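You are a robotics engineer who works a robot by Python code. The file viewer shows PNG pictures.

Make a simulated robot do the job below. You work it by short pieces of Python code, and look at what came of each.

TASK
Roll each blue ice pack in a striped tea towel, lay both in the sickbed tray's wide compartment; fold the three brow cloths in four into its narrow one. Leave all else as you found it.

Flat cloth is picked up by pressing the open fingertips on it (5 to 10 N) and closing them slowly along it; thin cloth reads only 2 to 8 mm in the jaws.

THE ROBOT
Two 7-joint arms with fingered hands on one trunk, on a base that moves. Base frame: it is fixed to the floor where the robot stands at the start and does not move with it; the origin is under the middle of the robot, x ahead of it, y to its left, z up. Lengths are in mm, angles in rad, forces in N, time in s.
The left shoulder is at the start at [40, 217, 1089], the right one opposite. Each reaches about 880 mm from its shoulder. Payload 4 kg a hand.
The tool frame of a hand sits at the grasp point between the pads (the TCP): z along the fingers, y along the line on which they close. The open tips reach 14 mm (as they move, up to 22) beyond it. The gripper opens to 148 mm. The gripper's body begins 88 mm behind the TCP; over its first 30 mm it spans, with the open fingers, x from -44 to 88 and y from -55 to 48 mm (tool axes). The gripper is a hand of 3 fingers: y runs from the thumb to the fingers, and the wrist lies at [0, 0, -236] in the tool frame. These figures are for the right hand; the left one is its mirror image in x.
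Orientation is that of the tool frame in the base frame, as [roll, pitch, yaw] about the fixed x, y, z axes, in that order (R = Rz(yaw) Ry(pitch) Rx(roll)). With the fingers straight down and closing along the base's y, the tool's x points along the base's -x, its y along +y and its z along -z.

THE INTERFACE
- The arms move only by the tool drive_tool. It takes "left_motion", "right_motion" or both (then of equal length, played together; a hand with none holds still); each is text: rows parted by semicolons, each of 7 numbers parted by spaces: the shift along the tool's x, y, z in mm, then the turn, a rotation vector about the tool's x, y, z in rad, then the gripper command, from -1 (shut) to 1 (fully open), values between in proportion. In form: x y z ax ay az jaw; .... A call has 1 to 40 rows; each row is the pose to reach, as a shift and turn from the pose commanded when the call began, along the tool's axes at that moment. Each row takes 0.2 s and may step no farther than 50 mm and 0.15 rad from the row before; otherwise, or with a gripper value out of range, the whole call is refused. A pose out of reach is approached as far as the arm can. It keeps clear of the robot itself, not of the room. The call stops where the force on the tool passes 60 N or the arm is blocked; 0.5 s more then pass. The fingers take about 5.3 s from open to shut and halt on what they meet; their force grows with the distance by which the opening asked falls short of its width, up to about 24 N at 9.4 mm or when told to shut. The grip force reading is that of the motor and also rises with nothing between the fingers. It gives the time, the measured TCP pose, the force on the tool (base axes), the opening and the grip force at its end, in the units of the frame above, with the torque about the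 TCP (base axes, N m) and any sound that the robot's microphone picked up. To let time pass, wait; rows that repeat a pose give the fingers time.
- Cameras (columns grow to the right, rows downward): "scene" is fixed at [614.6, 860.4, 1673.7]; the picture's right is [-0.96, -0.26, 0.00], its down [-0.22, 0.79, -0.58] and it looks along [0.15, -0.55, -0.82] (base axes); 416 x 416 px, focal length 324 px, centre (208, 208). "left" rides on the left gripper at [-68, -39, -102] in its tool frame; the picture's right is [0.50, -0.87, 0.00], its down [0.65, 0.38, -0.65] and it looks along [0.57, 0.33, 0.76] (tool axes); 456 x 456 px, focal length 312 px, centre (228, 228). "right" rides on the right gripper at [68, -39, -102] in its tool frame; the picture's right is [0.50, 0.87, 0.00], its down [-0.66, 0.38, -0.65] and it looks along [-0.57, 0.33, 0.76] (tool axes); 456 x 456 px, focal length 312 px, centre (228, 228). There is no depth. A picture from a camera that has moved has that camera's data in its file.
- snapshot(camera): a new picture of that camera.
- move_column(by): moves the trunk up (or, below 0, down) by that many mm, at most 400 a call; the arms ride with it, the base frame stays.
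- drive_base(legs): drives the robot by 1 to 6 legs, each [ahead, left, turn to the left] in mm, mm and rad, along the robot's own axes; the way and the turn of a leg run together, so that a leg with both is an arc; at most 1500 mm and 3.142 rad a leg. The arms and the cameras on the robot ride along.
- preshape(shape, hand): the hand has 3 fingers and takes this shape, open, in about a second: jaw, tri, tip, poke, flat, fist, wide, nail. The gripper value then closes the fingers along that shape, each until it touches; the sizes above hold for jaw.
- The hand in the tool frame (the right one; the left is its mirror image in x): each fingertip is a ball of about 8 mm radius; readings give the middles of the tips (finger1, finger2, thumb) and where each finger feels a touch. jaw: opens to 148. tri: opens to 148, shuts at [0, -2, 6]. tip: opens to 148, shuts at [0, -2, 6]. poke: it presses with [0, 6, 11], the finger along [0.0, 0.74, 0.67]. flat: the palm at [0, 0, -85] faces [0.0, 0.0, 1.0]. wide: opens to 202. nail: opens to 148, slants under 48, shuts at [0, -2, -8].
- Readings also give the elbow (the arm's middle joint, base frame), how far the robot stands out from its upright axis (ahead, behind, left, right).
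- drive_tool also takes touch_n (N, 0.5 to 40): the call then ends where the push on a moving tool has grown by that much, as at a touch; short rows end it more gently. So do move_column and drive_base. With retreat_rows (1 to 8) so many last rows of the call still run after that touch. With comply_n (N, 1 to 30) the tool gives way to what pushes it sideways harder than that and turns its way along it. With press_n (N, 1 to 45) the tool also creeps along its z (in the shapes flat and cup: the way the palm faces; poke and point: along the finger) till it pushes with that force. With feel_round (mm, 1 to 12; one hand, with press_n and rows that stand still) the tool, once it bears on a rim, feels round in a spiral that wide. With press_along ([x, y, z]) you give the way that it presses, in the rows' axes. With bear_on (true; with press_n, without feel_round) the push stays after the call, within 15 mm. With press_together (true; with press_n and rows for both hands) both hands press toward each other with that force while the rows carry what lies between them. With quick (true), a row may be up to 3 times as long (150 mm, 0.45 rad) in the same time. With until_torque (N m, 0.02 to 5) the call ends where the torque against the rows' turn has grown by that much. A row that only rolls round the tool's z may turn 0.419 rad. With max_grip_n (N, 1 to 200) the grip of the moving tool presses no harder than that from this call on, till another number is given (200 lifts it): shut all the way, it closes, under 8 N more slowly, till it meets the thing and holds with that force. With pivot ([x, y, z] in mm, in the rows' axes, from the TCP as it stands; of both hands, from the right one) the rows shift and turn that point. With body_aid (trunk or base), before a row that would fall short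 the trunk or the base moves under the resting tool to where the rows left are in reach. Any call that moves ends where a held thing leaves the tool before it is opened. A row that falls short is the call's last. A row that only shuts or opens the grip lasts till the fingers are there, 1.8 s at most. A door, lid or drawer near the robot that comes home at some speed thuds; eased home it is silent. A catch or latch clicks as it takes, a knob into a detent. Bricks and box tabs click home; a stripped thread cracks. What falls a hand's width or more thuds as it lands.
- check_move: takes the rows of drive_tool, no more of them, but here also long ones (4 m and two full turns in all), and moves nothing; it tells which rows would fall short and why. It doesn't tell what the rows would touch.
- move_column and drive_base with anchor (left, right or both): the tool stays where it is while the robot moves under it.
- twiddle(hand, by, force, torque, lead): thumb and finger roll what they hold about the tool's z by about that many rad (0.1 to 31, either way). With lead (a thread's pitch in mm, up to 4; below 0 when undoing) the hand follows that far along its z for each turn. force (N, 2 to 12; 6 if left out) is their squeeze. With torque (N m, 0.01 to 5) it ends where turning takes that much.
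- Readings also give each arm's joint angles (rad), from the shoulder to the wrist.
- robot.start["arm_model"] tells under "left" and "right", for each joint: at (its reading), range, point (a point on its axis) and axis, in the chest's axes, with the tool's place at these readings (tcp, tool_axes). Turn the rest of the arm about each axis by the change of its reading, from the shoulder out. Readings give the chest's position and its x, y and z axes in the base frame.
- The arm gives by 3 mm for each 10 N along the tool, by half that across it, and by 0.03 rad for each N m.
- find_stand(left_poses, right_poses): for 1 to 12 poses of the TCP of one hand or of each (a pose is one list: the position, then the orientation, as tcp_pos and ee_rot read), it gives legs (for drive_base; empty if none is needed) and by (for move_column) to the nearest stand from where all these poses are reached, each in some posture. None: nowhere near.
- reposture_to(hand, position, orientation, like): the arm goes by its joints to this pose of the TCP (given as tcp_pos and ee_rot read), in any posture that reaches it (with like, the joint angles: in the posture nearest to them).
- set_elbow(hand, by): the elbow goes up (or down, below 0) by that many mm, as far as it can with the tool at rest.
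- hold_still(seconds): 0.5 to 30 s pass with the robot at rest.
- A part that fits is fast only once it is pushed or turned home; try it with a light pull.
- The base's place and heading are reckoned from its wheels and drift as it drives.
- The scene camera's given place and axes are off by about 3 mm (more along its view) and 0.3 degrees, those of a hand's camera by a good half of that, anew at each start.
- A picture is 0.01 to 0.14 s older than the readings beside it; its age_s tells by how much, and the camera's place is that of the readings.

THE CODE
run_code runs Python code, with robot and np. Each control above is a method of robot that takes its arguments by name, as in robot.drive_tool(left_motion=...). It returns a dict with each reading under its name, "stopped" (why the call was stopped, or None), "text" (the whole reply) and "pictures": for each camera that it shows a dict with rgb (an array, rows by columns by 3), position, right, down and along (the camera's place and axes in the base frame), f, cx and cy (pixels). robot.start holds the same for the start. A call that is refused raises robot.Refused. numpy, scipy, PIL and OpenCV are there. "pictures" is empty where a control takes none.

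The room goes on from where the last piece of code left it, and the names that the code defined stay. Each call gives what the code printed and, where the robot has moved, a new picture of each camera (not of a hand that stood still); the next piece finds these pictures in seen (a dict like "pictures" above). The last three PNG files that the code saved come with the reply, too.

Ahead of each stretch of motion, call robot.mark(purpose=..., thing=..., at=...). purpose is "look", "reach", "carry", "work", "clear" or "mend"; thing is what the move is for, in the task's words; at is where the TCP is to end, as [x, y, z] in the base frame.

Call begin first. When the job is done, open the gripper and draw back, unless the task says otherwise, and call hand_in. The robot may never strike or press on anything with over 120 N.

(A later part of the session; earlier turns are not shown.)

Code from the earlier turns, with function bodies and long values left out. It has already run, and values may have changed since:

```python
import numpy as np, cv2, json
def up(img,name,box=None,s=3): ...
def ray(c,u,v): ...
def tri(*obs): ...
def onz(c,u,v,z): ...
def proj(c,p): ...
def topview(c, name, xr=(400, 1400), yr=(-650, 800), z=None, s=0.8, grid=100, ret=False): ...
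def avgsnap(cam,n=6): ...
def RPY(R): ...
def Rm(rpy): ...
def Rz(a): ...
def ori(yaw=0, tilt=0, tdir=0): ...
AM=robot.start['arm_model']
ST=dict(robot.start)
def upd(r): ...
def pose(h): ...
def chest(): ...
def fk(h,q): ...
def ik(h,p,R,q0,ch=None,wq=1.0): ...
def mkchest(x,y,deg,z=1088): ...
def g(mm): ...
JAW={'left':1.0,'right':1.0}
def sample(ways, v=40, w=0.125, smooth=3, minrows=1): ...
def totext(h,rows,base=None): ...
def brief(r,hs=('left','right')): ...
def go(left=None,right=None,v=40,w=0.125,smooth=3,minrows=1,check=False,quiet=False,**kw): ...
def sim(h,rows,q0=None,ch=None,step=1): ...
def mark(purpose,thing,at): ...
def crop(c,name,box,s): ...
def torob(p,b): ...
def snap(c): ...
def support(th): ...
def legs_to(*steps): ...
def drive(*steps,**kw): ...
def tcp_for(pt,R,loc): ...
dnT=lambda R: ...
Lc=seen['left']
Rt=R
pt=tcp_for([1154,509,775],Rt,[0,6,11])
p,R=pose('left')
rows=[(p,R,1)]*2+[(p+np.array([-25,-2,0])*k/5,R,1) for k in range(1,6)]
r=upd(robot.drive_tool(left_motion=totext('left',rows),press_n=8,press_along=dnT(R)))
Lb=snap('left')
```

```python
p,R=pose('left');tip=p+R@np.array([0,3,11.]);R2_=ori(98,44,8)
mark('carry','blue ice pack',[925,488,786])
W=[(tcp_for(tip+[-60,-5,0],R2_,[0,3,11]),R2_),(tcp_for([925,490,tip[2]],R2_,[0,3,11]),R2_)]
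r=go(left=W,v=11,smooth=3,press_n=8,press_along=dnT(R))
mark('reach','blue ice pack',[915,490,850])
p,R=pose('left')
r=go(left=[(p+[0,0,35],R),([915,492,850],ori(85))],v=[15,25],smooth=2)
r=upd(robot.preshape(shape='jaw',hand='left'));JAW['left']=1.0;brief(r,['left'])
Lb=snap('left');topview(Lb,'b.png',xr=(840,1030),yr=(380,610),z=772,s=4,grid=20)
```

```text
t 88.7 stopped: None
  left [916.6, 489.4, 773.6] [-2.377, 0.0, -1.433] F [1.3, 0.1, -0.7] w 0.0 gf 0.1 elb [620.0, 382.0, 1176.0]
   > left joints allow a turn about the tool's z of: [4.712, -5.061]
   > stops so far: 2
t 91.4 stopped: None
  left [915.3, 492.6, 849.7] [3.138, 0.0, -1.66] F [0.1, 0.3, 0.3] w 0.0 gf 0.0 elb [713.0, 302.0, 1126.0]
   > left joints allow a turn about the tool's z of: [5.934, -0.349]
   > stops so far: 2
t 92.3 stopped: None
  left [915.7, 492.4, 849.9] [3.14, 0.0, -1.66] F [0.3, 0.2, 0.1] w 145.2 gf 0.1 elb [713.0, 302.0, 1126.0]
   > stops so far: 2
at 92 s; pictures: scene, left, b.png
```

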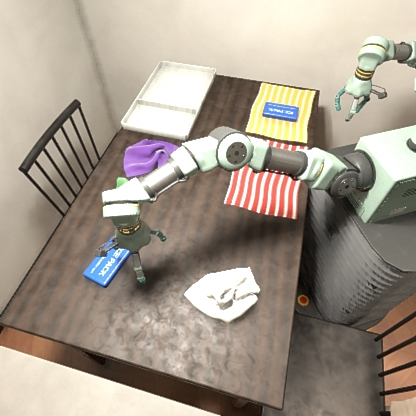

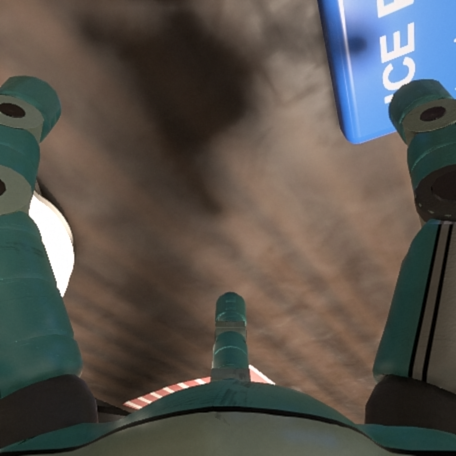

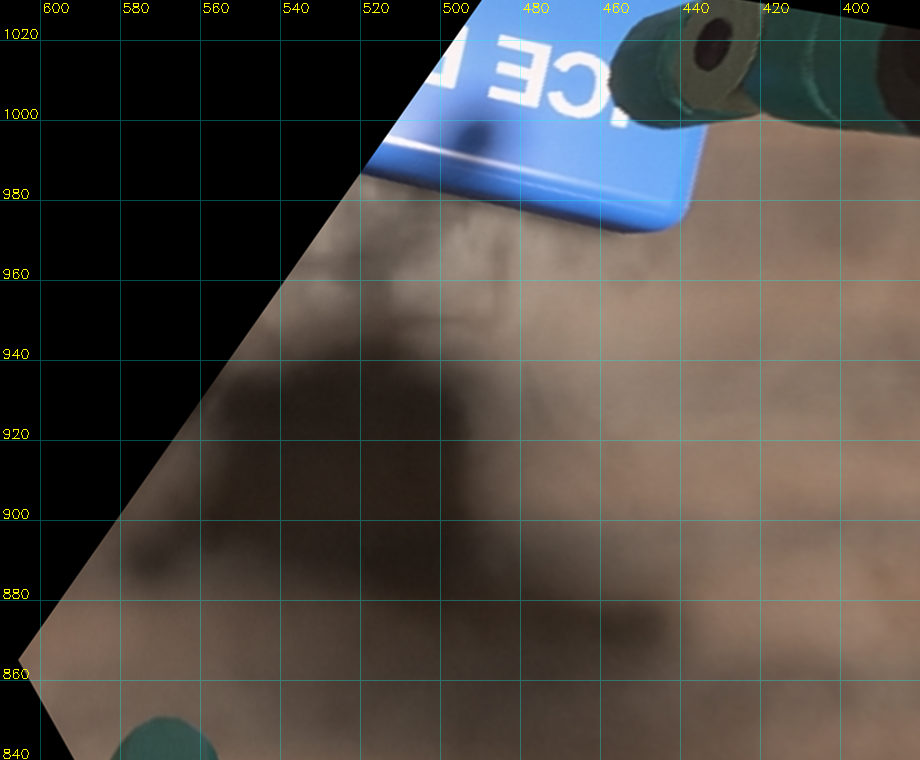

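```python
Sx=seen['scene'];topview(Sx,'a.png',xr=(940,1130),yr=(400,620),z=772,s=4,grid=20)
q=np.array(ST['left_joint angles'])
for q4 in (0.035,0.1,0.2,0.3,0.5,0.8,2.3,2.4,2.5):
    q[3]=q4;p_,R_,pts=fk('left',q);print(q4,np.linalg.norm(p_-236*R_[:,2]-pts[1]).round())
c=np.array([1030,503,0.]);n=np.array([np.cos(np.radians(-12)),np.sin(np.radians(-12)),0])
for t in (4,6,8):
    Rg=ori(78,t,15);pt=c-27*n+[0,0,771]
    go(left=[(pt+[-8,-4,30],Rg),(pt,Rg)],check=True)
```

```text
0.035 644.0
0.1 645.0
0.2 646.0
0.3 645.0
0.5 638.0
0.8 617.0
2.3 328.0
2.4 300.0
2.5 273.0
6 rows: left hand would fall short: row 4, 5, 6 (row 4: the arm is stretched; short by 19.0 mm and 0.017 rad; no clear posture reaches the last pose from here; it does with the base 71.0 mm ahead and 71.0 to the left; it does with the tool turned by [-0.105, -0.506, -0.017] rad about the base axes; with body_aid the robot looks for a place from which the rows are in reach)
left fingertips at the last pose, as now bent (base frame): [[979.0, 584.0, 764.0], [950.0, 449.0, 760.0], [1079.0, 493.0, 768.0]]
6 rows: left hand would fall short: row 5, 6 (row 5: joint 4, 7 at its end (1 is at the shoulder); short by 12.0 mm and 0.035 rad; no clear posture reaches the last pose from here; it does with the base 71.0 mm ahead and 71.0 to the left; it does with the tool turned by [0.14, -0.227, 0.0] rad about the base axes; with body_aid the robot looks for a place from which the rows are in reach)
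left fingertips at the last pose, as now bent (base frame): [[979.0, 584.0, 764.0], [951.0, 449.0, 758.0], [1079.0, 493.0, 770.0]]
6 rows: every row is in reach
left fingertips at the last pose, as now bent (base frame): [[979.0, 585.0, 764.0], [951.0, 449.0, 755.0], [1079.0, 493.0, 772.0]]
at 92 s; pictures: scene, a.png
```

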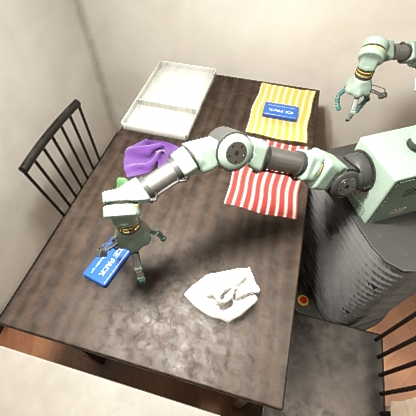

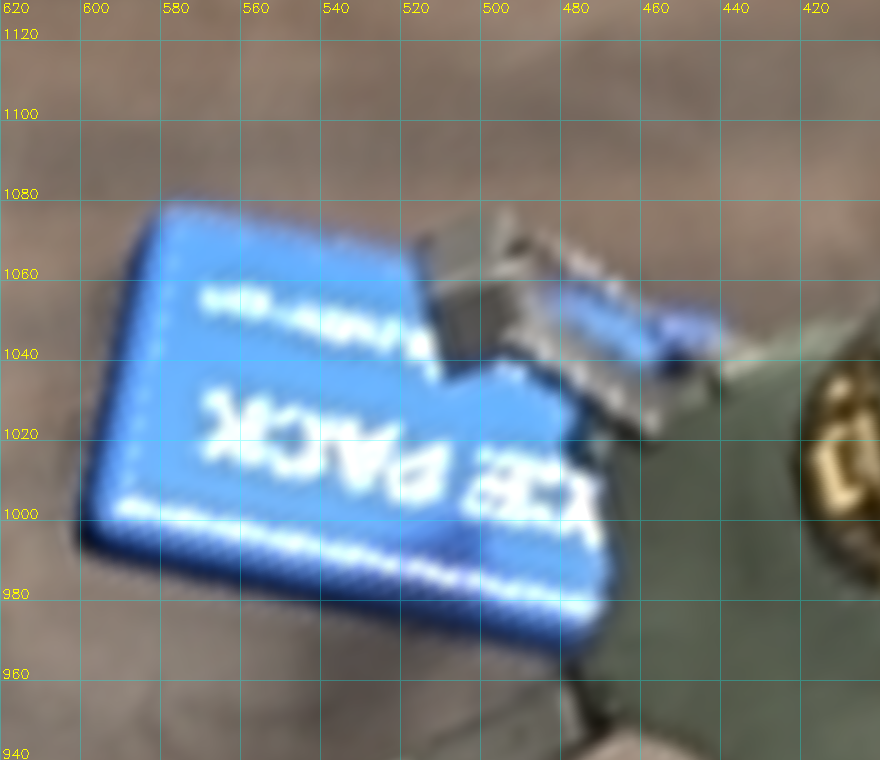

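```python
Rg=ori(78,8.5,10);pt=c-26*n+[0,0,775]
def tips(h,p=None,R=None):
    p0,R0=pose(h);p=p0 if p is None else p;R=R0 if R is None else R
    return (p+np.array(ST[h+'_fingertips'])@R.T).round(1)
print(tips('left',pt,Rg))
r=go(left=[(pt+[-4,-2,22],Rg),(pt,Rg)],check=True)
mark('reach','blue ice pack',pt)
r=go(left=[(pt+[-30,-8,55],Rg),(pt+[-2,-1,20],Rg)],v=[22,12],smooth=2)
print(tips('left'))
Lb=snap('left');topview(Lb,'b.png',xr=(940,1130),yr=(400,620),z=772,s=4,grid=20)
```

```text
[[ 980.7  585.1  766.7]
 [ 952.4  448.6  760. ]
 [1080.5  492.5  777.3]]
6 rows: every row is in reach
left fingertips at the last pose, as now bent (base frame): [[980.0, 584.0, 767.0], [952.0, 448.0, 760.0], [1080.0, 492.0, 777.0]]
t 95.0 stopped: None
  left [1002.7, 504.9, 795.0] [-3.005, 0.063, -1.777] F [-0.1, 0.1, 0.2] w 147.6 gf 0.2 elb [727.0, 353.0, 1009.0]
   > left joints allow a turn about the tool's z of: [0.0, 0.0]
   > stops so far: 2
[[ 978.5  582.7  788.4]
 [ 949.4  444.5  779.2]
 [1083.4  488.5  800.4]]
at 95 s; pictures: scene, left, b.png
```

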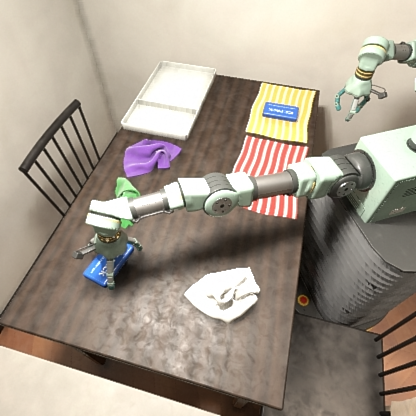

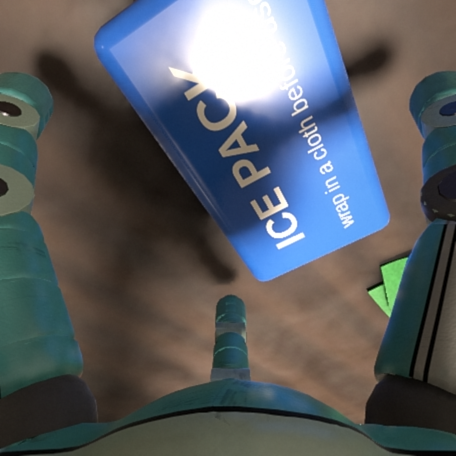

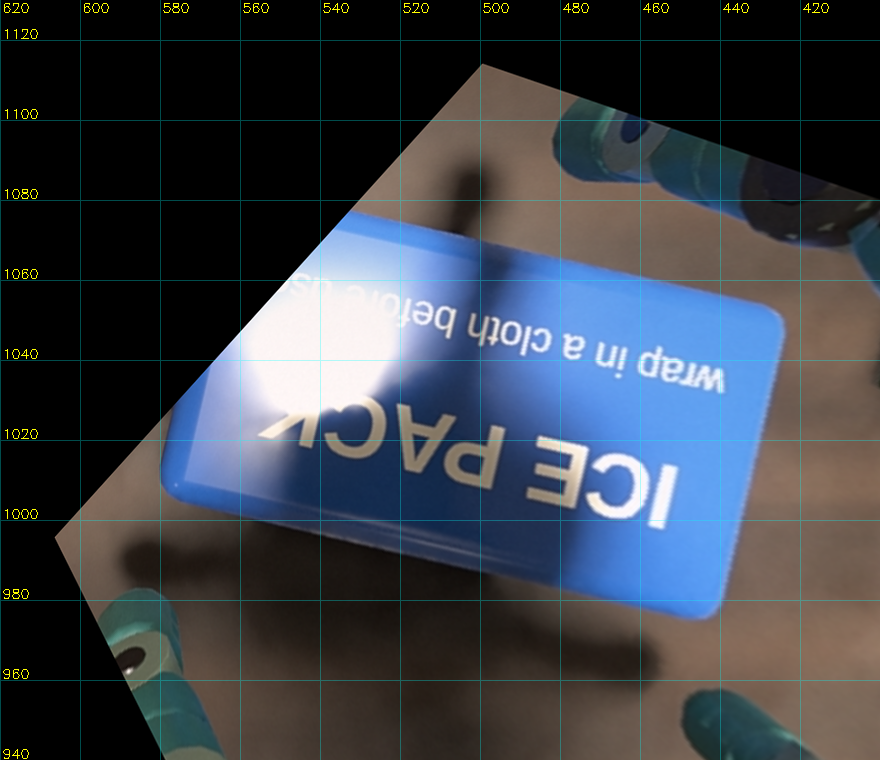

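```python
mark('reach','blue ice pack',[945,508,766.5])
W=[([1001,505,774],ori(78,7.5,8)),([985,507,769],ori(78,3.5,0)),([968,508,766.5],ori(78)),([945,508,766.5],ori(78))]
for p_,R_ in W: print(tips('left',np.array(p_),R_)[:,2])
r=go(left=W,v=[7,6,6,8],smooth=2)
Lb=snap('left');topview(Lb,'b.png',xr=(890,1080),yr=(400,620),z=772,s=3,grid=20)
```

```text
[766.6 760.1 778.3]
[761.9 759.9 768. ]
[760.9 760.7 760.6]
[760.9 760.7 760.6]
t 95.5 stopped: None
  left [1002.8, 505.0, 794.8] [-3.005, 0.063, -1.777] F [0.0, 0.2, 0.1] w 147.6 gf 0.0 elb [727.0, 353.0, 1009.0]
   > left hand out of reach, approached as far as the arm can: row 1 (row 1: the arm is stretched; short by 4.0 mm and 0.017 rad)
   > left joints allow a turn about the tool's z of: [5.934, -0.175]
   > stops so far: 2
at 95 s; pictures: scene, b.png
```

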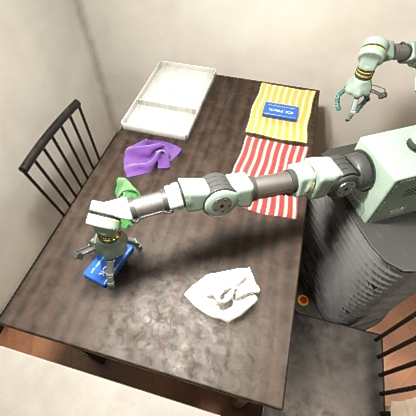

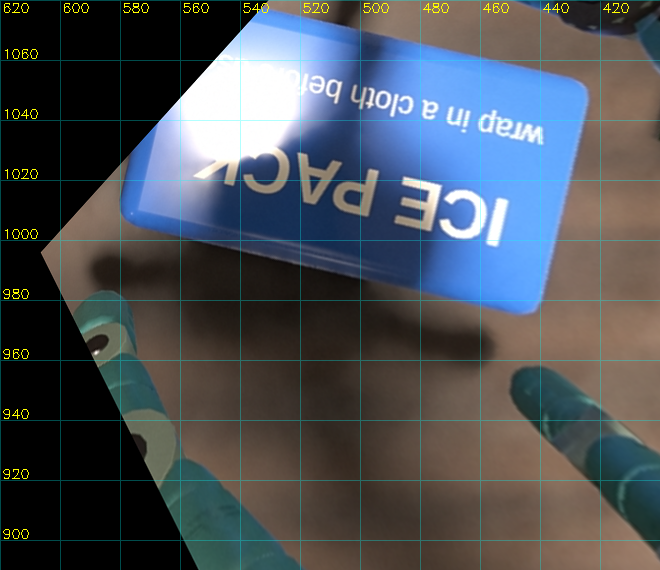

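```python
def shoulder(h):
    cp,cR=chest();return cp+cR@np.array(AM[h]['point'][1])
def wd(h,p,R): return np.linalg.norm(np.array(p)-236*R[:,2]-shoulder(h))
print(wd('left',*pose('left')),ST['left_joint angles'])
W=[([1000,503,775],ori(78,8.3,10)),([978,503,769],ori(78,3.5,5)),([958,503,766.5],ori(78)),([940,503,766.5],ori(78))]
for p_,R_ in W: print(round(wd('left',p_,R_)),tips('left',np.array(p_),R_).tolist())
r=go(left=W,v=[7,6,6,8],smooth=2,check=True)
if 'every row' in r['text']:
    r=go(left=W,v=[7,6,6,8],smooth=2)
    Lb=snap('left');topview(Lb,'b.png',xr=(890,1080),yr=(400,620),z=772,s=3,grid=20)
```

```text
647.3199346083409 [-0.077, 1.78, -1.7, 0.239, -2.375, -1.681, 2.868]
644 [[975.7, 580.7, 767.8], [946.6, 442.4, 759.9], [1080.7, 486.7, 780.2]]
644 [[953.1, 580.6, 762.3], [923.6, 442.2, 759.6], [1058.9, 486.7, 767.9]]
639 [[932.8, 580.5, 760.9], [903.2, 442.2, 760.7], [1038.7, 486.7, 760.6]]
624 [[914.8, 580.5, 760.9], [885.2, 442.2, 760.7], [1020.7, 486.7, 760.6]]
14 rows: every row is in reach
left fingertips at the last pose, as now bent (base frame): [[914.0, 581.0, 760.0], [884.0, 442.0, 760.0], [1019.0, 486.0, 760.0]]
t 98.7 stopped: None
  left [939.2, 502.8, 766.3] [-3.135, -0.003, -1.779] F [1.1, 0.0, 0.2] w 147.4 gf 0.0 elb [724.0, 332.0, 1069.0]
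   > left_touch: [-, -, [-2.3, -71.7, -8.5]]
   > left joints allow a turn about the tool's z of: [5.76, -0.349]
   > stops so far: 2
at 99 s; pictures: scene, left, b.png
```

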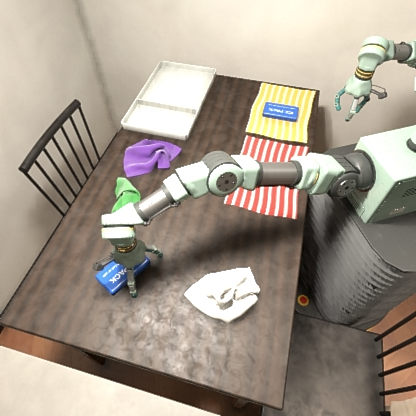

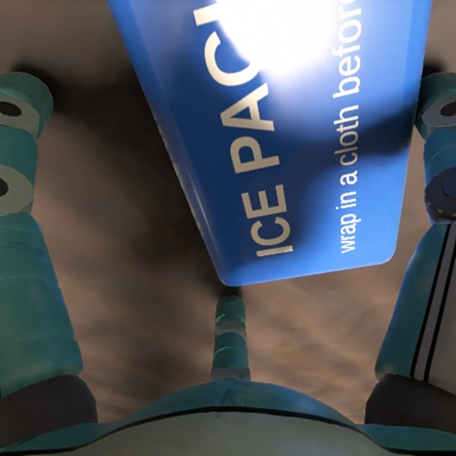

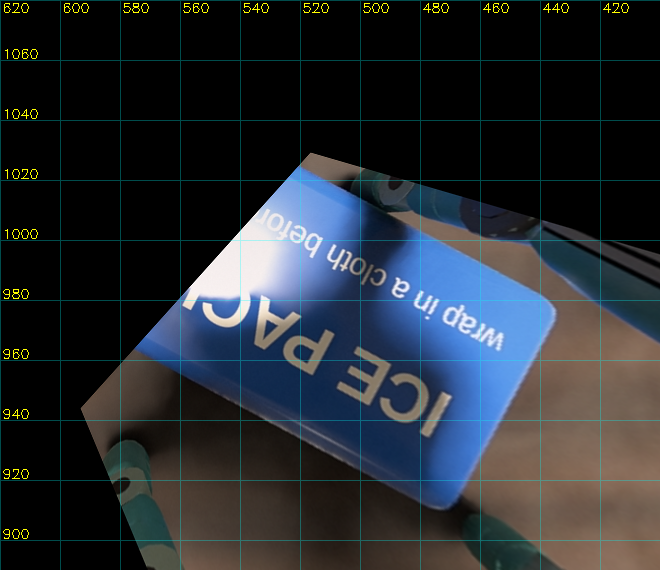

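```python
mark('reach','blue ice pack',[942,521,766.5])
Rg=ori(62.5)
r=go(left=[([942,521,766.5],Rg)],v=6,w=0.07,smooth=2)
r=go(left=[([942,521,766.5],Rg,g(90))],smooth=1,minrows=12,max_grip_n=15);print(ST['left_fingertips'])
mark('carry','blue ice pack',[900,480,830])
r=go(left=[([936,516,800],Rg)],v=12,smooth=2);print(ST['left_joint angles'])
```

```text
t 100.1 stopped: None
  left [942.1, 520.8, 766.0] [3.135, -0.002, -2.047] F [0.6, -0.7, 0.5] w 147.0 gf 0.0 elb [722.0, 351.0, 1042.0]
   > left_touch: [-, -, [-1.0, -73.8, -10.0]]
   > left joints allow a turn about the tool's z of: [5.585, -0.524]
   > stops so far: 2
t 104.2 stopped: None
  left [941.7, 521.5, 766.7] [3.14, -0.002, -2.056] F [-0.5, 0.3, 0.2] w 91.3 gf 3.8 elb [721.0, 351.0, 1043.0]
   > left_touch: [[-39.2, 21.5, 5.6], [40.1, 21.4, 6.1], [-0.8, -64.5, -6.1]]
   > left joints allow a turn about the tool's z of: [5.585, -0.524]
   > stops so far: 2
[[-39.0, 26.4, 5.8], [40.4, 27.2, 5.1], [-0.2, -70.2, 4.3]]
t 105.5 stopped: None
  left [936.2, 515.7, 799.7] [-3.14, 0.002, -2.047] F [0.5, -0.1, -3.3] w 91.7 gf 4.3 elb [717.0, 342.0, 1074.0]
   > left_touch: [[-38.7, 19.9, 6.4], [39.6, 20.8, 4.9], [-0.2, -63.9, -6.9]]
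   > left joints allow a turn about the tool's z of: [5.585, -0.524]
   > stops so far: 2
[-0.105, 1.963, -1.822, 0.658, -2.318, -1.595, 2.419]
at 105 s; pictures: scene, left
```

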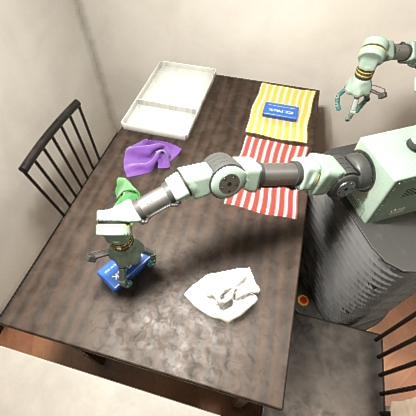

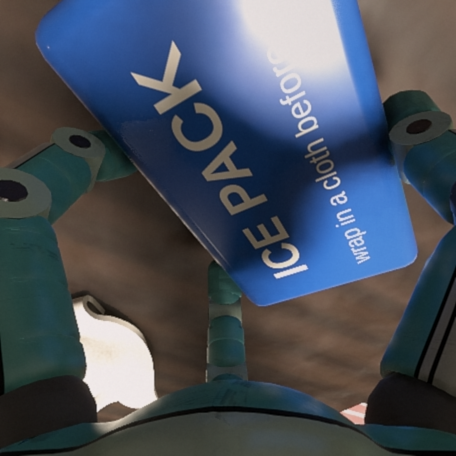

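```python
W=[([900,470,840],ori(55)),([705,70,850],ori(0))]
o=sample({'left':W})['left'];q=sim('left',o,step=4)
r=go(left=W,check=True)
chR=mkchest(140,100,-30,961)
q=sim('left',[(np.array([705,70,850]),ori(0)),(np.array([607,50,770]),ori(0)),(np.array([700,170,770]),ori(0)),(np.array([700,0,800]),ori(0)),(np.array([700,-150,770]),ori(0))],q0=q,ch=chR)
print('right');q=sim('right',[(np.array([470,-100,870]),ori(-30)),(np.array([515,50,800]),ori(-10)),(np.array([515,170,770]),ori(0)),(np.array([515,0,800]),ori(0)),(np.array([515,-150,770]),ori(0))],ch=chR)
```

```text
[897.0, 461.0, 837.0] err 0.0 [-0.22, 2.25, -1.68, 1.15, -2.42, -1.35, 2.14] elbow [697.0, 287.0, 1162.0]
[827.0, 320.0, 844.0] err 18.5 [-0.14, 2.54, -1.36, 1.71, -2.83, -0.99, 2.04] elbow [638.0, 248.0, 1240.0]
[757.0, 177.0, 847.0] err 93.3 [-0.19, 2.54, -1.07, 1.88, -2.83, -0.94, 1.91] elbow [647.0, 228.0, 1238.0]
[705.0, 70.0, 850.0] err 130.5 [-0.21, 2.54, -0.81, 2.1, -2.83, -0.7, 1.74] elbow [651.0, 215.0, 1238.0]
15 rows: left hand would fall short: row 7, 8, 9, 10, 11, 12, 13, 14, 15 (row 7: joint 2, 5 at its end (1 is at the shoulder); short by 20.0 mm and 0.035 rad; another posture of the arm reaches the last pose; with body_aid the robot looks for a place from which the rows are in reach)
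left fingertips at the last pose, as now bent (base frame): [[743.0, 96.0, 844.0], [664.0, 97.0, 844.0], [704.0, -1.0, 845.0]]
[705, 70, 850] err 162.3 [-0.72, 2.54, 0.18, 1.35, -2.83, -1.5, 2.36] elbow [578.0, 332.0, 1171.0]
[607, 50, 770] err 0.0 [-0.94, 2.54, 0.83, 2.05, -1.57, 1.25, -0.23] elbow [607.0, 299.0, 1132.0]
[700, 170, 770] err 0.0 [-0.83, 2.25, 0.63, 1.9, -1.6, 1.35, -0.71] elbow [590.0, 404.0, 1110.0]
[700, 0, 800] err 13.7 [-1.12, 2.54, 1.09, 1.64, -1.68, 1.58, -0.61] elbow [628.0, 283.0, 1088.0]
[700, -150, 770] err 134.5 [-1.12, 2.54, 1.07, 1.73, -1.6, 1.23, -0.39] elbow [628.0, 283.0, 1088.0]
right
[470, -100, 870] err 0.0 [1.76, 0.25, -1.32, 1.9, -2.09, 2.23, 2.48] elbow [341.0, -339.0, 1039.0]
[515, 50, 800] err 0.0 [1.67, -0.16, -1.43, 1.67, -2.16, 2.08, 2.36] elbow [417.0, -209.0, 1001.0]
[515, 170, 770] err 27.2 [1.74, -0.37, -1.57, 1.56, -1.96, 1.76, 2.43] elbow [429.0, -132.0, 1017.0]
[515, 0, 800] err 0.0 [1.81, -0.03, -1.6, 1.74, -1.9, 1.81, 2.23] elbow [393.0, -251.0, 1049.0]
[515, -150, 770] err 0.0 [1.78, 0.31, -1.71, 1.8, -1.93, 1.75, 1.97] elbow [328.0, -356.0, 1033.0]
at 105 s; pictures: scene
```

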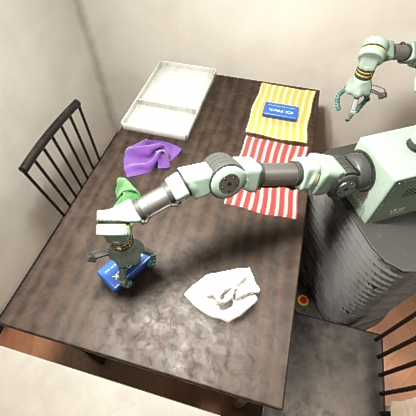

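```python
qa,e,_=ik('left',[900,470,860],ori(55),ST['left_joint angles']);print(qa.round(2),e)
cp,cR=chest()
for tgt,yaw in (([760,130,870],10),([720,80,870],0)):
  for q0 in ([0.87,2.16,-1.48,1.79,-1.6,1.18,-0.11],[0.4,2.1,-0.8,2.2,-1.9,1.6,-0.1]):
    qb,e,pts=ik('left',tgt,ori(yaw),q0);print(tgt,qb.round(2),round(e,1),pts[3].round())
    for s in np.linspace(0,1,7):
        p_,R_,pts=fk('left',qa+(qb-qa)*s);print('    ',(cR@p_+cp).round(),(cR@R_[:,2]).round(2))
```

```text
[-0.2   2.25 -1.72  1.06 -2.39 -1.46  2.2 ] 0.0077416682927128385
[760, 130, 870] [ 0.39  2.26 -0.5   2.11 -1.45  1.49 -0.65] 0.0 [ 633.  369. 1176.]
     [900. 470. 860.] [-0.  0. -1.]
     [1004.  378.  836.] [ 0.42 -0.22 -0.88]
     [1063.  313.  848.] [ 0.67 -0.24 -0.7 ]
     [1067.  264.  851.] [ 0.74 -0.14 -0.66]
     [1013.  210.  842.] [ 0.62 -0.07 -0.78]
     [905. 156. 843.] [ 0.35 -0.05 -0.93]
     [760. 130. 870.] [-0.  0. -1.]
[760, 130, 870] [ 0.51  2.13 -0.46  2.11 -1.62  1.71 -0.64] 0.0 [ 654.  387. 1133.]
     [900. 470. 860.] [-0.  0. -1.]
     [1005.  381.  824.] [ 0.42 -0.22 -0.88]
     [1065.  314.  827.] [ 0.67 -0.23 -0.7 ]
     [1068.  261.  827.] [ 0.73 -0.13 -0.67]
     [1011.  203.  821.] [ 0.6  -0.06 -0.8 ]
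     [901. 149. 832.] [ 0.33 -0.05 -0.94]
     [760. 130. 870.] [-0.  0. -1.]
[720, 80, 870] [ 0.22  2.31 -0.29  2.22 -1.35  1.37 -0.6 ] 0.0 [ 640.  330. 1200.]
     [900. 470. 860.] [-0.  0. -1.]
     [1002.  360.  834.] [ 0.4  -0.25 -0.88]
     [1057.  272.  845.] [ 0.64 -0.31 -0.71]
     [1056.  202.  850.] [ 0.7  -0.25 -0.67]
     [992. 135. 844.] [ 0.59 -0.19 -0.79]
     [872.  85. 846.] [ 0.32 -0.14 -0.94]
     [720.  80. 870.] [-0.  0. -1.]
[720, 80, 870] [ 0.3   2.11 -0.19  2.22 -1.57  1.66 -0.57] 0.0 [ 674.  353. 1143.]
     [900. 470. 860.] [-0.  0. -1.]
     [1004.  360.  815.] [ 0.4  -0.25 -0.88]
     [1060.  268.  813.] [ 0.63 -0.3  -0.72]
     [1054.  192.  812.] [ 0.68 -0.24 -0.7 ]
     [986. 121. 812.] [ 0.54 -0.18 -0.82]
     [864.  73. 830.] [ 0.28 -0.14 -0.95]
     [720.  80. 870.] [-0.  0. -1.]
at 105 s; pictures: none, as the robot has not moved
```

```python
mark('carry','blue ice pack',[780,160,920])
r=go(left=[([925,500,850],Rg,g(84)),([890,460,920],ori(55))],v=[20,30],smooth=2,max_grip_n=15)
qa=np.array(ST['left_joint angles'])
done=False
for tgt,yaw in (([760,130,920],10),([810,230,920],25),([850,330,920],35)):
    qb,e,pts=ik('left',tgt,ori(yaw),[0.8,2.2,-1.2,1.9,-1.5,1.3,-0.3])
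    print(tgt,qb.round(2),[(cR@fk('left',qa+(qb-qa)*s)[0]+cp).round().tolist() for s in (.25,.5,.75)])
    try:
        r=upd(robot.reposture_to(hand='left',position=tgt,orientation=list(RPY(ori(yaw))),like=list(qb)));brief(r,['left']);print(ST['left_joint angles']);break
    except robot.Refused as ex: print('refused',ex)
```

```text
t 107.4 stopped: None
  left [889.2, 460.1, 920.3] [3.141, -0.002, -2.18] F [0.1, 0.2, -3.0] w 89.5 gf 14.0 elb [672.0, 284.0, 1195.0]
   > left_touch: [[-38.3, 19.7, 4.8], [38.8, 20.9, 6.4], [-0.6, -64.0, -5.9]]
   > left joints allow a turn about the tool's z of: [5.411, -0.873]
   > stops so far: 2
[760, 130, 920] [ 0.37  2.36 -0.43  2.03 -1.35  1.58 -0.78] [[1050.0, 333.0, 920.0], [1088.0, 269.0, 940.0], [985.0, 194.0, 908.0]]
refused it found no way there; nothing moved
[810, 230, 920] [ 0.52  2.38 -0.74  1.83 -1.41  1.65 -0.9 ] [[1052.0, 379.0, 939.0], [1093.0, 373.0, 969.0], [1005.0, 333.0, 923.0]]
refused it found no way there; nothing moved
[850, 330, 920] [ 0.58  2.39 -0.96  1.56 -1.42  1.7  -1.1 ] [[1058.0, 416.0, 962.0], [1095.0, 463.0, 1009.0], [1011.0, 461.0, 949.0]]
refused it found no way there; nothing moved
at 107 s; pictures: scene, left
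```

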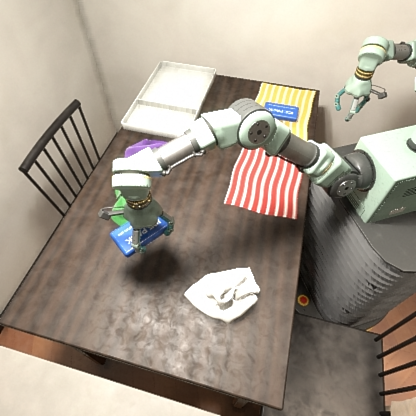

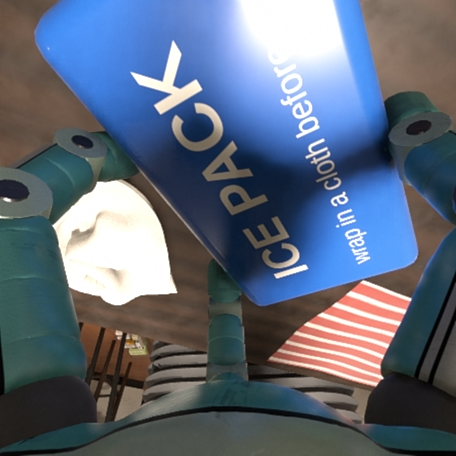

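```python
cp,cR=chest()
qb,e,pts=ik('left',[740,110,900],ori(5),[0.8,2.2,-1.2,1.9,-1.5,1.3,-0.3])
qm=qa+(qb-qa)*0.64;p_,R_,_=fk('left',qm);pm=cR@p_+cp;Rmid=cR@R_
print(qa,qm.round(2),qb.round(2),pm.round(),Rmid[:,2].round(2))
print([(cR@fk('left',qa+(qb-qa)*s)[0]+cp).round().tolist() for s in np.linspace(0,1,9)])
try:
    r=upd(robot.reposture_to(hand='left',position=list(pm),orientation=list(RPY(Rmid)),like=list(qm)));brief(r,['left']);print(ST['left_joint angles'])
    if ST['left_joint angles'][5]>0:
        r=upd(robot.reposture_to(hand='left',position=[740,110,900],orientation=list(RPY(ori(5))),like=list(qb)));brief(r,['left']);print(ST['left_joint angles'])
except robot.Refused as ex: print('refused',ex)
```

```text
[-0.155  2.349 -1.74   1.045 -2.382 -1.597  2.281] [ 0.16  2.34 -0.87  1.74 -1.73  0.39  0.36] [ 0.34  2.33 -0.38  2.12 -1.36  1.51 -0.72] [1033.  193.  900.] [ 0.71 -0.12 -0.7 ]
[[885.0, 463.0, 923.0], [976.0, 385.0, 899.0], [1042.0, 321.0, 906.0], [1076.0, 275.0, 918.0], [1076.0, 238.0, 917.0], [1040.0, 198.0, 902.0], [967.0, 154.0, 887.0], [863.0, 120.0, 884.0], [740.0, 110.0, 900.0]]
refused it found no way there; nothing moved
at 107 s; pictures: scene
```

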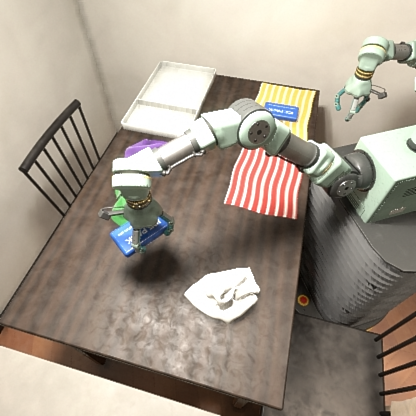

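```python
def jpath(h,qa,qb,n):
    cp,cR=chest();out=[]
    for s in np.linspace(0,1,n+1)[1:]:
        p_,R_,_=fk(h,qa+(qb-qa)*s);out.append((cR@p_+cp,cR@R_,JAW[h]))
    return out
rows=jpath('left',qa,qb,24)
r=robot.check_move(left_motion=totext('left',rows));print(r['text'])
for tgt,yaw in (([800,300,900],30),([760,200,900],10),([800,300,800],30),([740,110,900],5)):
    print(tgt);r=go(left=[(tgt,ori(yaw))],check=True)
```

```text
left hand would fall short: row 17, 18, 19, 20, 21, 22, 23, 24 (row 17: joint 2 at its end (1 is at the shoulder); short by 26.0 mm and 0.087 rad; another posture of the arm reaches the last pose; with body_aid the robot looks for a place from which the rows are in reach)
left fingertips at the last pose, as now bent (base frame): [[775.0, 138.0, 893.0], [698.0, 133.0, 893.0], [745.0, 40.0, 894.0]]
[800, 300, 900]
7 rows: left hand would fall short: row 6, 7 (row 6: joint 1, 2 at its end (1 is at the shoulder); short by 16.0 mm and 0.035 rad; another posture of the arm reaches the last pose; with body_aid the robot looks for a place from which the rows are in reach)
left fingertips at the last pose, as now bent (base frame): [[820.0, 341.0, 894.0], [753.0, 303.0, 893.0], [835.0, 239.0, 895.0]]
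[760, 200, 900]
10 rows: left hand would fall short: row 6, 7, 8, 9, 10 (row 6: joint 1, 2 at its end (1 is at the shoulder); short by 24.0 mm and 0.07 rad; another posture of the arm reaches the last pose; with body_aid the robot looks for a place from which the rows are in reach)
left fingertips at the last pose, as now bent (base frame): [[793.0, 231.0, 893.0], [717.0, 219.0, 893.0], [771.0, 131.0, 894.0]]
[800, 300, 800]
8 rows: left hand would fall short: row 6, 7, 8 (row 6: joint 2, 5 at its end (1 is at the shoulder); short by 13.0 mm and 0.017 rad; another posture of the arm reaches the last pose; with body_aid the robot looks for a place from which the rows are in reach)
left fingertips at the last pose, as now bent (base frame): [[821.0, 341.0, 794.0], [753.0, 303.0, 793.0], [835.0, 239.0, 795.0]]
[740, 110, 900]
12 rows: left hand would fall short: row 6, 7, 8, 9, 10, 11, 12 (row 6: joint 1, 2 at its end (1 is at the shoulder); short by 34.0 mm and 0.07 rad; another posture of the arm reaches the last pose; with body_aid the robot looks for a place from which the rows are in reach)
left fingertips at the last pose, as now bent (base frame): [[775.0, 138.0, 893.0], [698.0, 133.0, 893.0], [745.0, 40.0, 894.0]]
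at 107 s; pictures: scene
```

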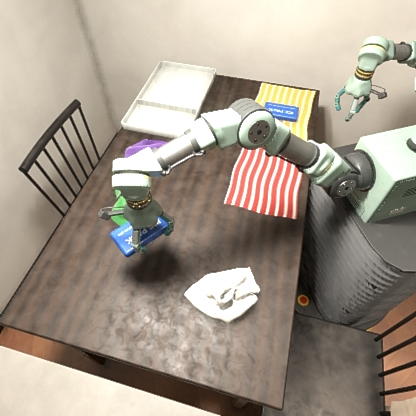

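```python
cp,cR=chest()
qb,e,pts=ik('left',[760,130,920],ori(10),[1.0,2.1,-1.3,2.0,-1.7,1.5,-0.2]);print(qb.round(2),e)
def repo_q(h,q):
    cp,cR=chest();p_,R_,_=fk(h,q);pm=cR@p_+cp;Rmid=cR@R_
    try:
        r=upd(robot.reposture_to(hand=h,position=[float(x) for x in pm],orientation=[float(x) for x in RPY(Rmid)],like=[float(x) for x in q]));brief(r,[h]);print(ST[h+'_joint angles']);return True
    except robot.Refused as ex: print('refused',pm.round(),q.round(2),ex);return False
for s in (0.75,0.6,0.4,0.25):
    if repo_q('left',qa+(qb-qa)*s): break
```

```text
[ 0.44  2.25 -0.37  2.03 -1.49  1.74 -0.76] 0.008729126232231902
refused [984. 184. 894.] [ 0.29  2.27 -0.71  1.78 -1.72  0.91  0.  ] it found no way there; nothing moved
refused [1065.  236.  909.] [ 0.2   2.29 -0.92  1.63 -1.85  0.41  0.46] it found no way there; nothing moved
t 109.8 stopped: None
  left [1092.7, 288.8, 921.1] [-2.232, 0.412, -2.129] F [1.5, 0.0, -4.4] w 89.5 gf 14.0 elb [656.0, 320.0, 1192.0]
   > left_touch: [[-38.0, 19.8, 4.8], [39.1, 20.9, 5.5], [0.9, -63.5, -5.5]]
   > stops so far: 2
[0.079, 2.325, -1.208, 1.454, -1.958, -0.276, 1.014]
at 110 s; pictures: scene, left
```

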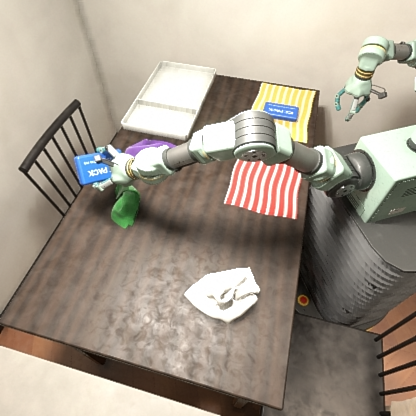

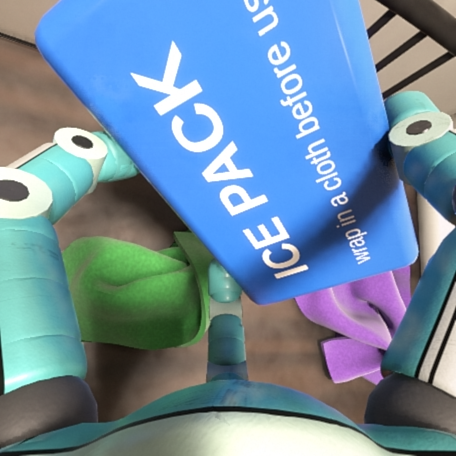

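```python
Lg=seen['left']
for s in (1.0,0.85,0.7,0.6,0.55):
    if repo_q('left',qa+(qb-qa)*s): break
print(s)
```

```text
refused [760. 130. 920.] [ 0.44  2.25 -0.37  2.03 -1.49  1.74 -0.76] it found no way there; nothing moved
refused [904. 152. 895.] [ 0.35  2.26 -0.58  1.88 -1.63  1.24 -0.3 ] it found no way there; nothing moved
refused [1017.  202.  898.] [ 0.26  2.28 -0.78  1.73 -1.76  0.74  0.15] it found no way there; nothing moved
refused [1066.  236.  910.] [ 0.2   2.29 -0.92  1.63 -1.85  0.41  0.46] it found no way there; nothing moved
t 111.2 stopped: None
  left [1081.1, 251.3, 914.7] [-2.304, 0.462, -2.059] F [1.3, -0.5, -4.1] w 89.5 gf 14.5 elb [649.0, 345.0, 1181.0]
   > left_touch: [[-37.9, 20.3, 4.5], [38.9, 21.0, 6.6], [-0.2, -64.3, -5.8]]
   > stops so far: 2
[0.225, 2.288, -0.988, 1.595, -1.874, 0.283, 0.536]
0.55
at 111 s; pictures: scene, left
```

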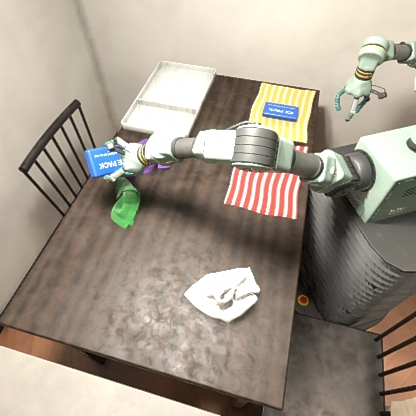

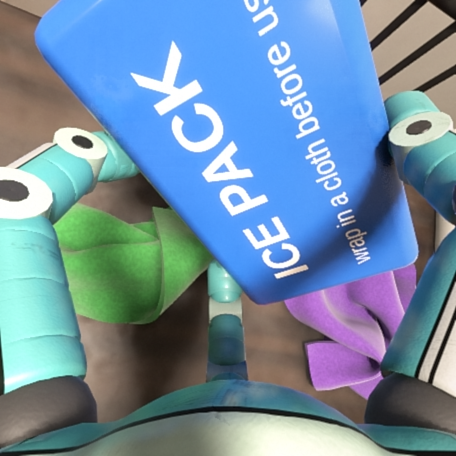

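```python
p,R=pose('left')
rows=jpath('left',np.array(ST['left_joint angles']),qb,4)
W=[(rows[0][0],rows[0][1]),(rows[1][0],rows[1][1]),([760,110,860],ori(5)),([715,70,835],ori(0))]
r=go(left=W,check=True)
if 'every row' in r['text']:
    mark('carry','blue ice pack',[715,70,835])
    r=go(left=W,v=32,w=0.1);print(ST['left_joint angles'])
```

```text
14 rows: every row is in reach
left fingertips at the last pose, as now bent (base frame): [[753.0, 95.0, 828.0], [676.0, 96.0, 828.0], [715.0, 0.0, 829.0]]
t 115.2 stopped: None
  left [714.7, 69.4, 834.4] [-3.138, 0.0, -3.142] F [0.6, 0.0, -2.3] w 89.5 gf 14.1 elb [650.0, 311.0, 1205.0]
   > left_touch: [[-38.2, 20.0, 5.0], [39.6, 20.6, 5.7], [-0.4, -64.0, -6.6]]
   > left joints allow a turn about the tool's z of: [2.443, -3.665]
   > stops so far: 2
[0.131, 2.314, -0.321, 2.29, -1.367, 1.192, -0.473]
at 115 s; pictures: scene, left
```

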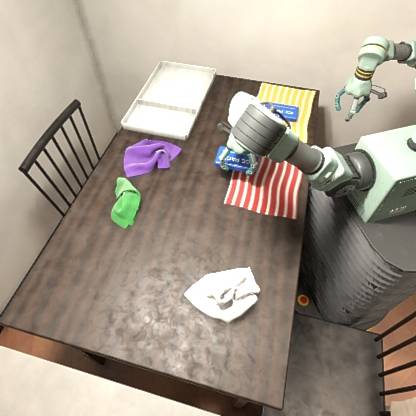

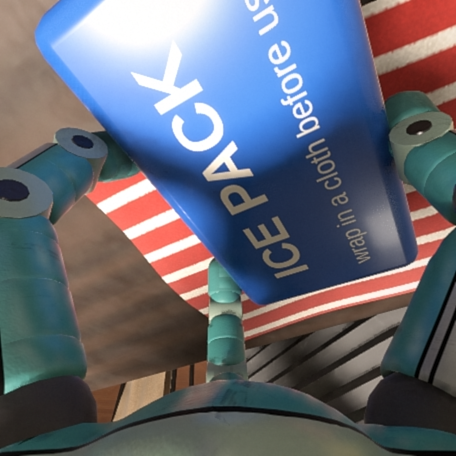

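```python
cp,cR=chest();qa=np.array(ST['left_joint angles'])
for tgt in ([715,70,835],[730,30,850]):
  for q0 in ([1.35,1.5,-1.3,2.17,-2.38,1.94,0.27],[1.6,1.3,-1.6,2.3,-2.2,1.8,0.0]):
    qb,e,pts=ik('left',tgt,ori(0),q0);print(tgt,qb.round(2),round(e,1),pts[3].round())
    print('    ',[(cR@fk('left',qa+(qb-qa)*s)[0]+cp).round().tolist() for s in np.linspace(0,1,6)])
```

```text
[715, 70, 835] [ 1.54  1.57 -1.11  2.27 -2.21  2.43 -0.72] 0.0 [742. 331. 975.]
     [[711.0, 71.0, 837.0], [719.0, 109.0, 834.0], [719.0, 124.0, 822.0], [718.0, 118.0, 813.0], [716.0, 98.0, 815.0], [715.0, 70.0, 835.0]]
[715, 70, 835] [ 1.81  1.57 -1.39  2.27 -2.21  2.43 -0.72] 0.0 [742. 331. 975.]
     [[711.0, 71.0, 837.0], [720.0, 115.0, 833.0], [717.0, 131.0, 816.0], [714.0, 121.0, 804.0], [713.0, 97.0, 809.0], [715.0, 70.0, 835.0]]
[730, 30, 850] [ 1.73  1.44 -1.29  2.15 -2.27  2.49 -0.75] 0.0 [760. 288. 983.]
     [[711.0, 71.0, 837.0], [726.0, 109.0, 831.0], [729.0, 118.0, 814.0], [730.0, 100.0, 804.0], [731.0, 67.0, 815.0], [730.0, 30.0, 850.0]]
[730, 30, 850] [ 1.96  1.45 -1.54  2.15 -2.21  2.41 -0.71] 0.0 [758. 292. 992.]
     [[711.0, 71.0, 837.0], [725.0, 113.0, 829.0], [725.0, 119.0, 808.0], [724.0, 97.0, 796.0], [725.0, 62.0, 809.0], [730.0, 30.0, 850.0]]
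at 115 s; pictures: none, as the robot has not moved
```

```python
mark('carry','blue ice pack',[715,70,845])
ok=False
for q0 in ([1.6,1.57,-1.2,2.27,-2.21,2.43,-0.72],[1.9,1.57,-1.5,2.27,-2.21,2.43,-0.72],[1.35,1.6,-1.0,2.27,-2.21,2.43,-0.72]):
    qb,e,pts=ik('left',[715,70,845],ori(0),q0)
    if repo_q('left',qb): ok=True;break
```

```text
t 119.0 stopped: None
  left [715.2, 70.1, 845.3] [3.14, -0.002, -3.138] F [0.5, 0.2, -2.7] w 89.5 gf 14.2 elb [744.0, 327.0, 975.0]
   > left_touch: [[-38.2, 19.7, 5.5], [39.2, 20.9, 6.2], [-0.2, -64.2, -6.5]]
   > stops so far: 2
[1.463, 1.559, -0.976, 2.271, -2.244, 2.519, -0.761]
at 119 s; pictures: scene, left
```

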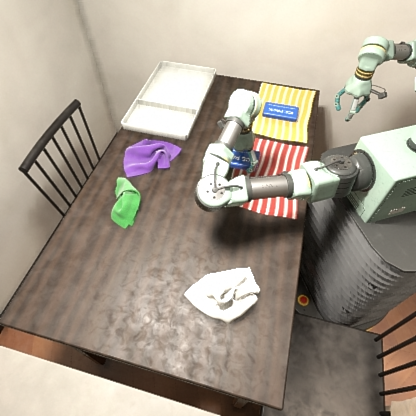

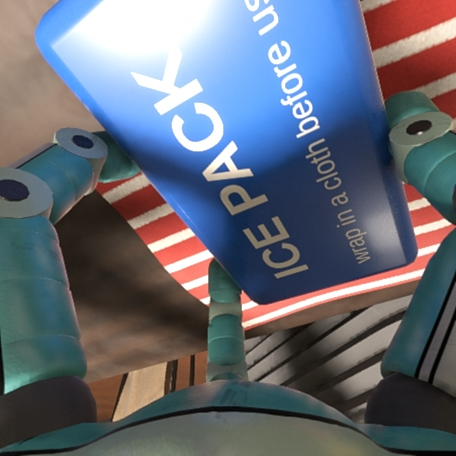

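```python
mark('carry','blue ice pack',[715,70,845])
r=drive((175,90),(-0.262,),anchor='left');print(ST['left_joint angles'],ST['right_joint angles'])
Rn=snap('right');topview(Rn,'a.png',xr=(450,1300),yr=(-400,450),z=753,s=1.3,grid=50)
```

```text
at 175 90 -1.037 clear of table 69
  at 175 90 -0.262 clear of table 49
t 126.8 stopped: None
  left [714.8, 71.5, 845.1] [-3.136, -0.002, -3.136] F [0.2, 0.6, -2.9] w 89.5 gf 14.1 elb [630.0, 323.0, 986.0]
  right [532.1, -59.4, 870.8] [-3.142, -0.003, 2.883] F [0.5, -0.2, -0.4] w 61.2 gf 0.0 elb [458.0, -320.0, 1039.0]
   > left_touch: [[-38.5, 20.0, 5.3], [39.1, 21.2, 7.0], [-0.3, -63.8, -6.1]]
   > stops so far: 2
[172.2, 93.2, -0.256] [176.9, 91.4, 961.2]
[1.609, 0.419, -1.227, 1.527, -2.527, 2.491, -1.168] [1.772, 0.384, -1.311, 1.997, -2.063, 2.246, 2.44]
at 127 s; pictures: scene, right, a.png
```

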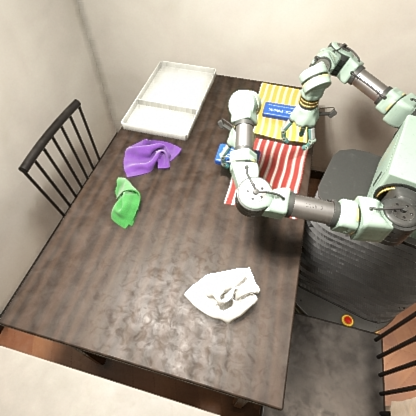

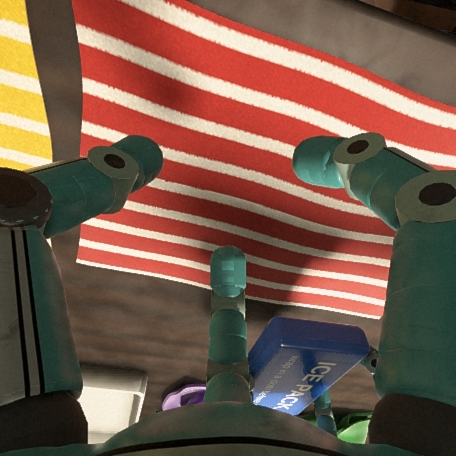

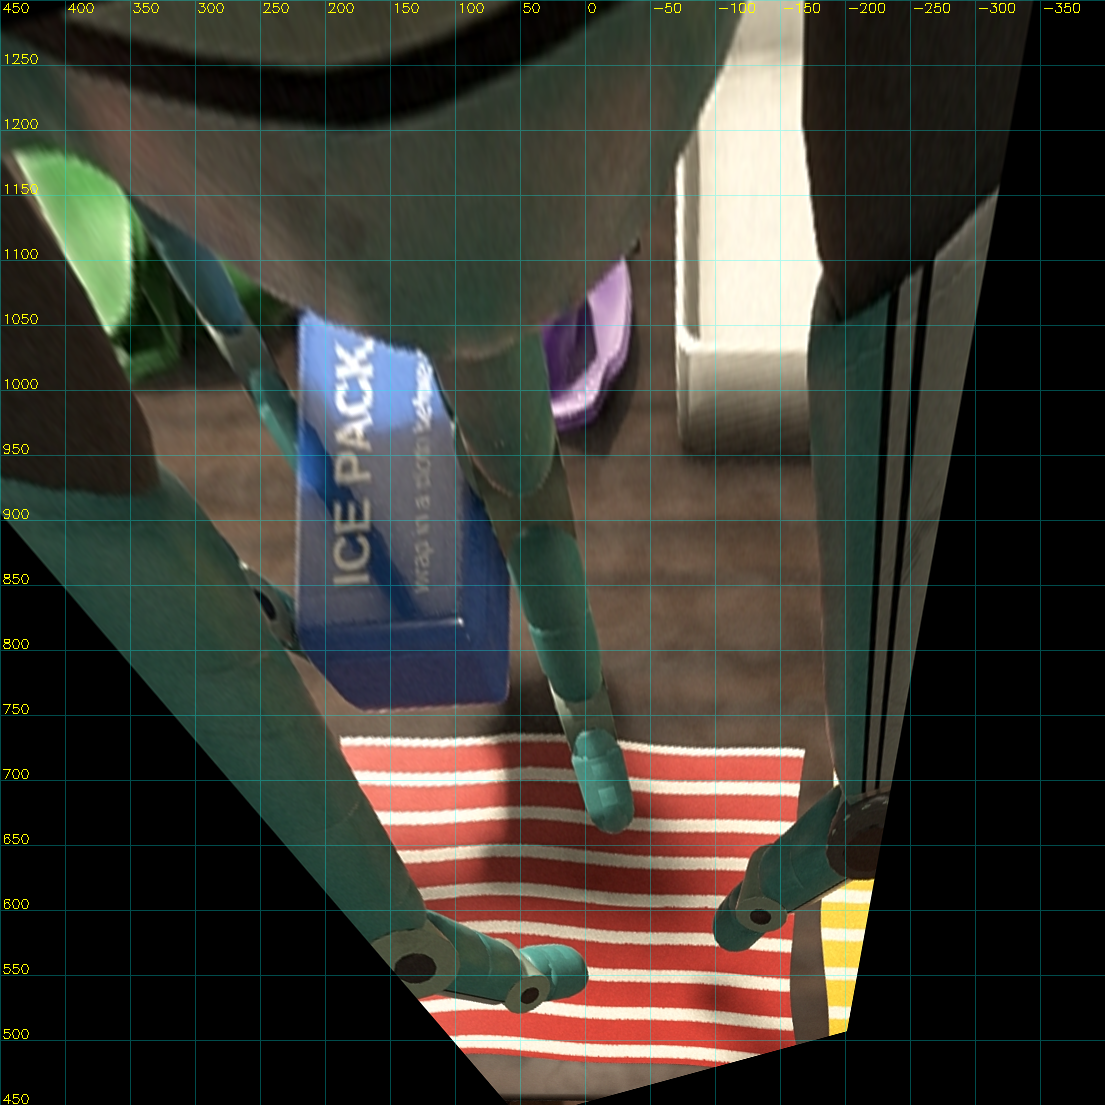

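```python
Ln=snap('left');p,R=pose('left')
topview(Ln,'a.png',xr=(620,810),yr=(-10,120),z=p[2]+6,s=3,grid=20)
mark('carry','blue ice pack',[608,51,770])
r=go(left=[([690,66,835],ori(0)),([612,52,812],ori(0)),([608,51,782],ori(0))],right=[([505,-140,870],ori(-5),g(38)),([500,-150,870],ori(0)),([500,-150,870],ori(0))],v=[28,22,12])
Ln=snap('left');p,R=pose('left')
topview(Ln,'b.png',xr=(510,710),yr=(-40,110),z=p[2]+6,s=3,grid=20)
```

```text
t 130.2 stopped: None
  left [608.3, 52.2, 782.3] [-3.14, -0.004, 3.138] F [0.0, -0.1, -2.0] w 89.5 gf 14.1 elb [631.0, 322.9, 950.0]
  right [500.2, -150.1, 870.5] [3.14, -0.003, -3.142] F [-0.1, 0.2, -0.1] w 38.1 gf 0.1 elb [389.0, -398.0, 1041.0]
   > left_touch: [[-37.9, 20.2, 5.8], [39.2, 20.9, 6.1], [0.0, -63.9, -6.0]]
   > left joints allow a turn about the tool's z of: [2.618, -4.014]
   > right joints allow a turn about the tool's z of: [1.222, -5.061]
   > stops so far: 2
at 130 s; pictures: scene, right, left, a.png, b.png
```

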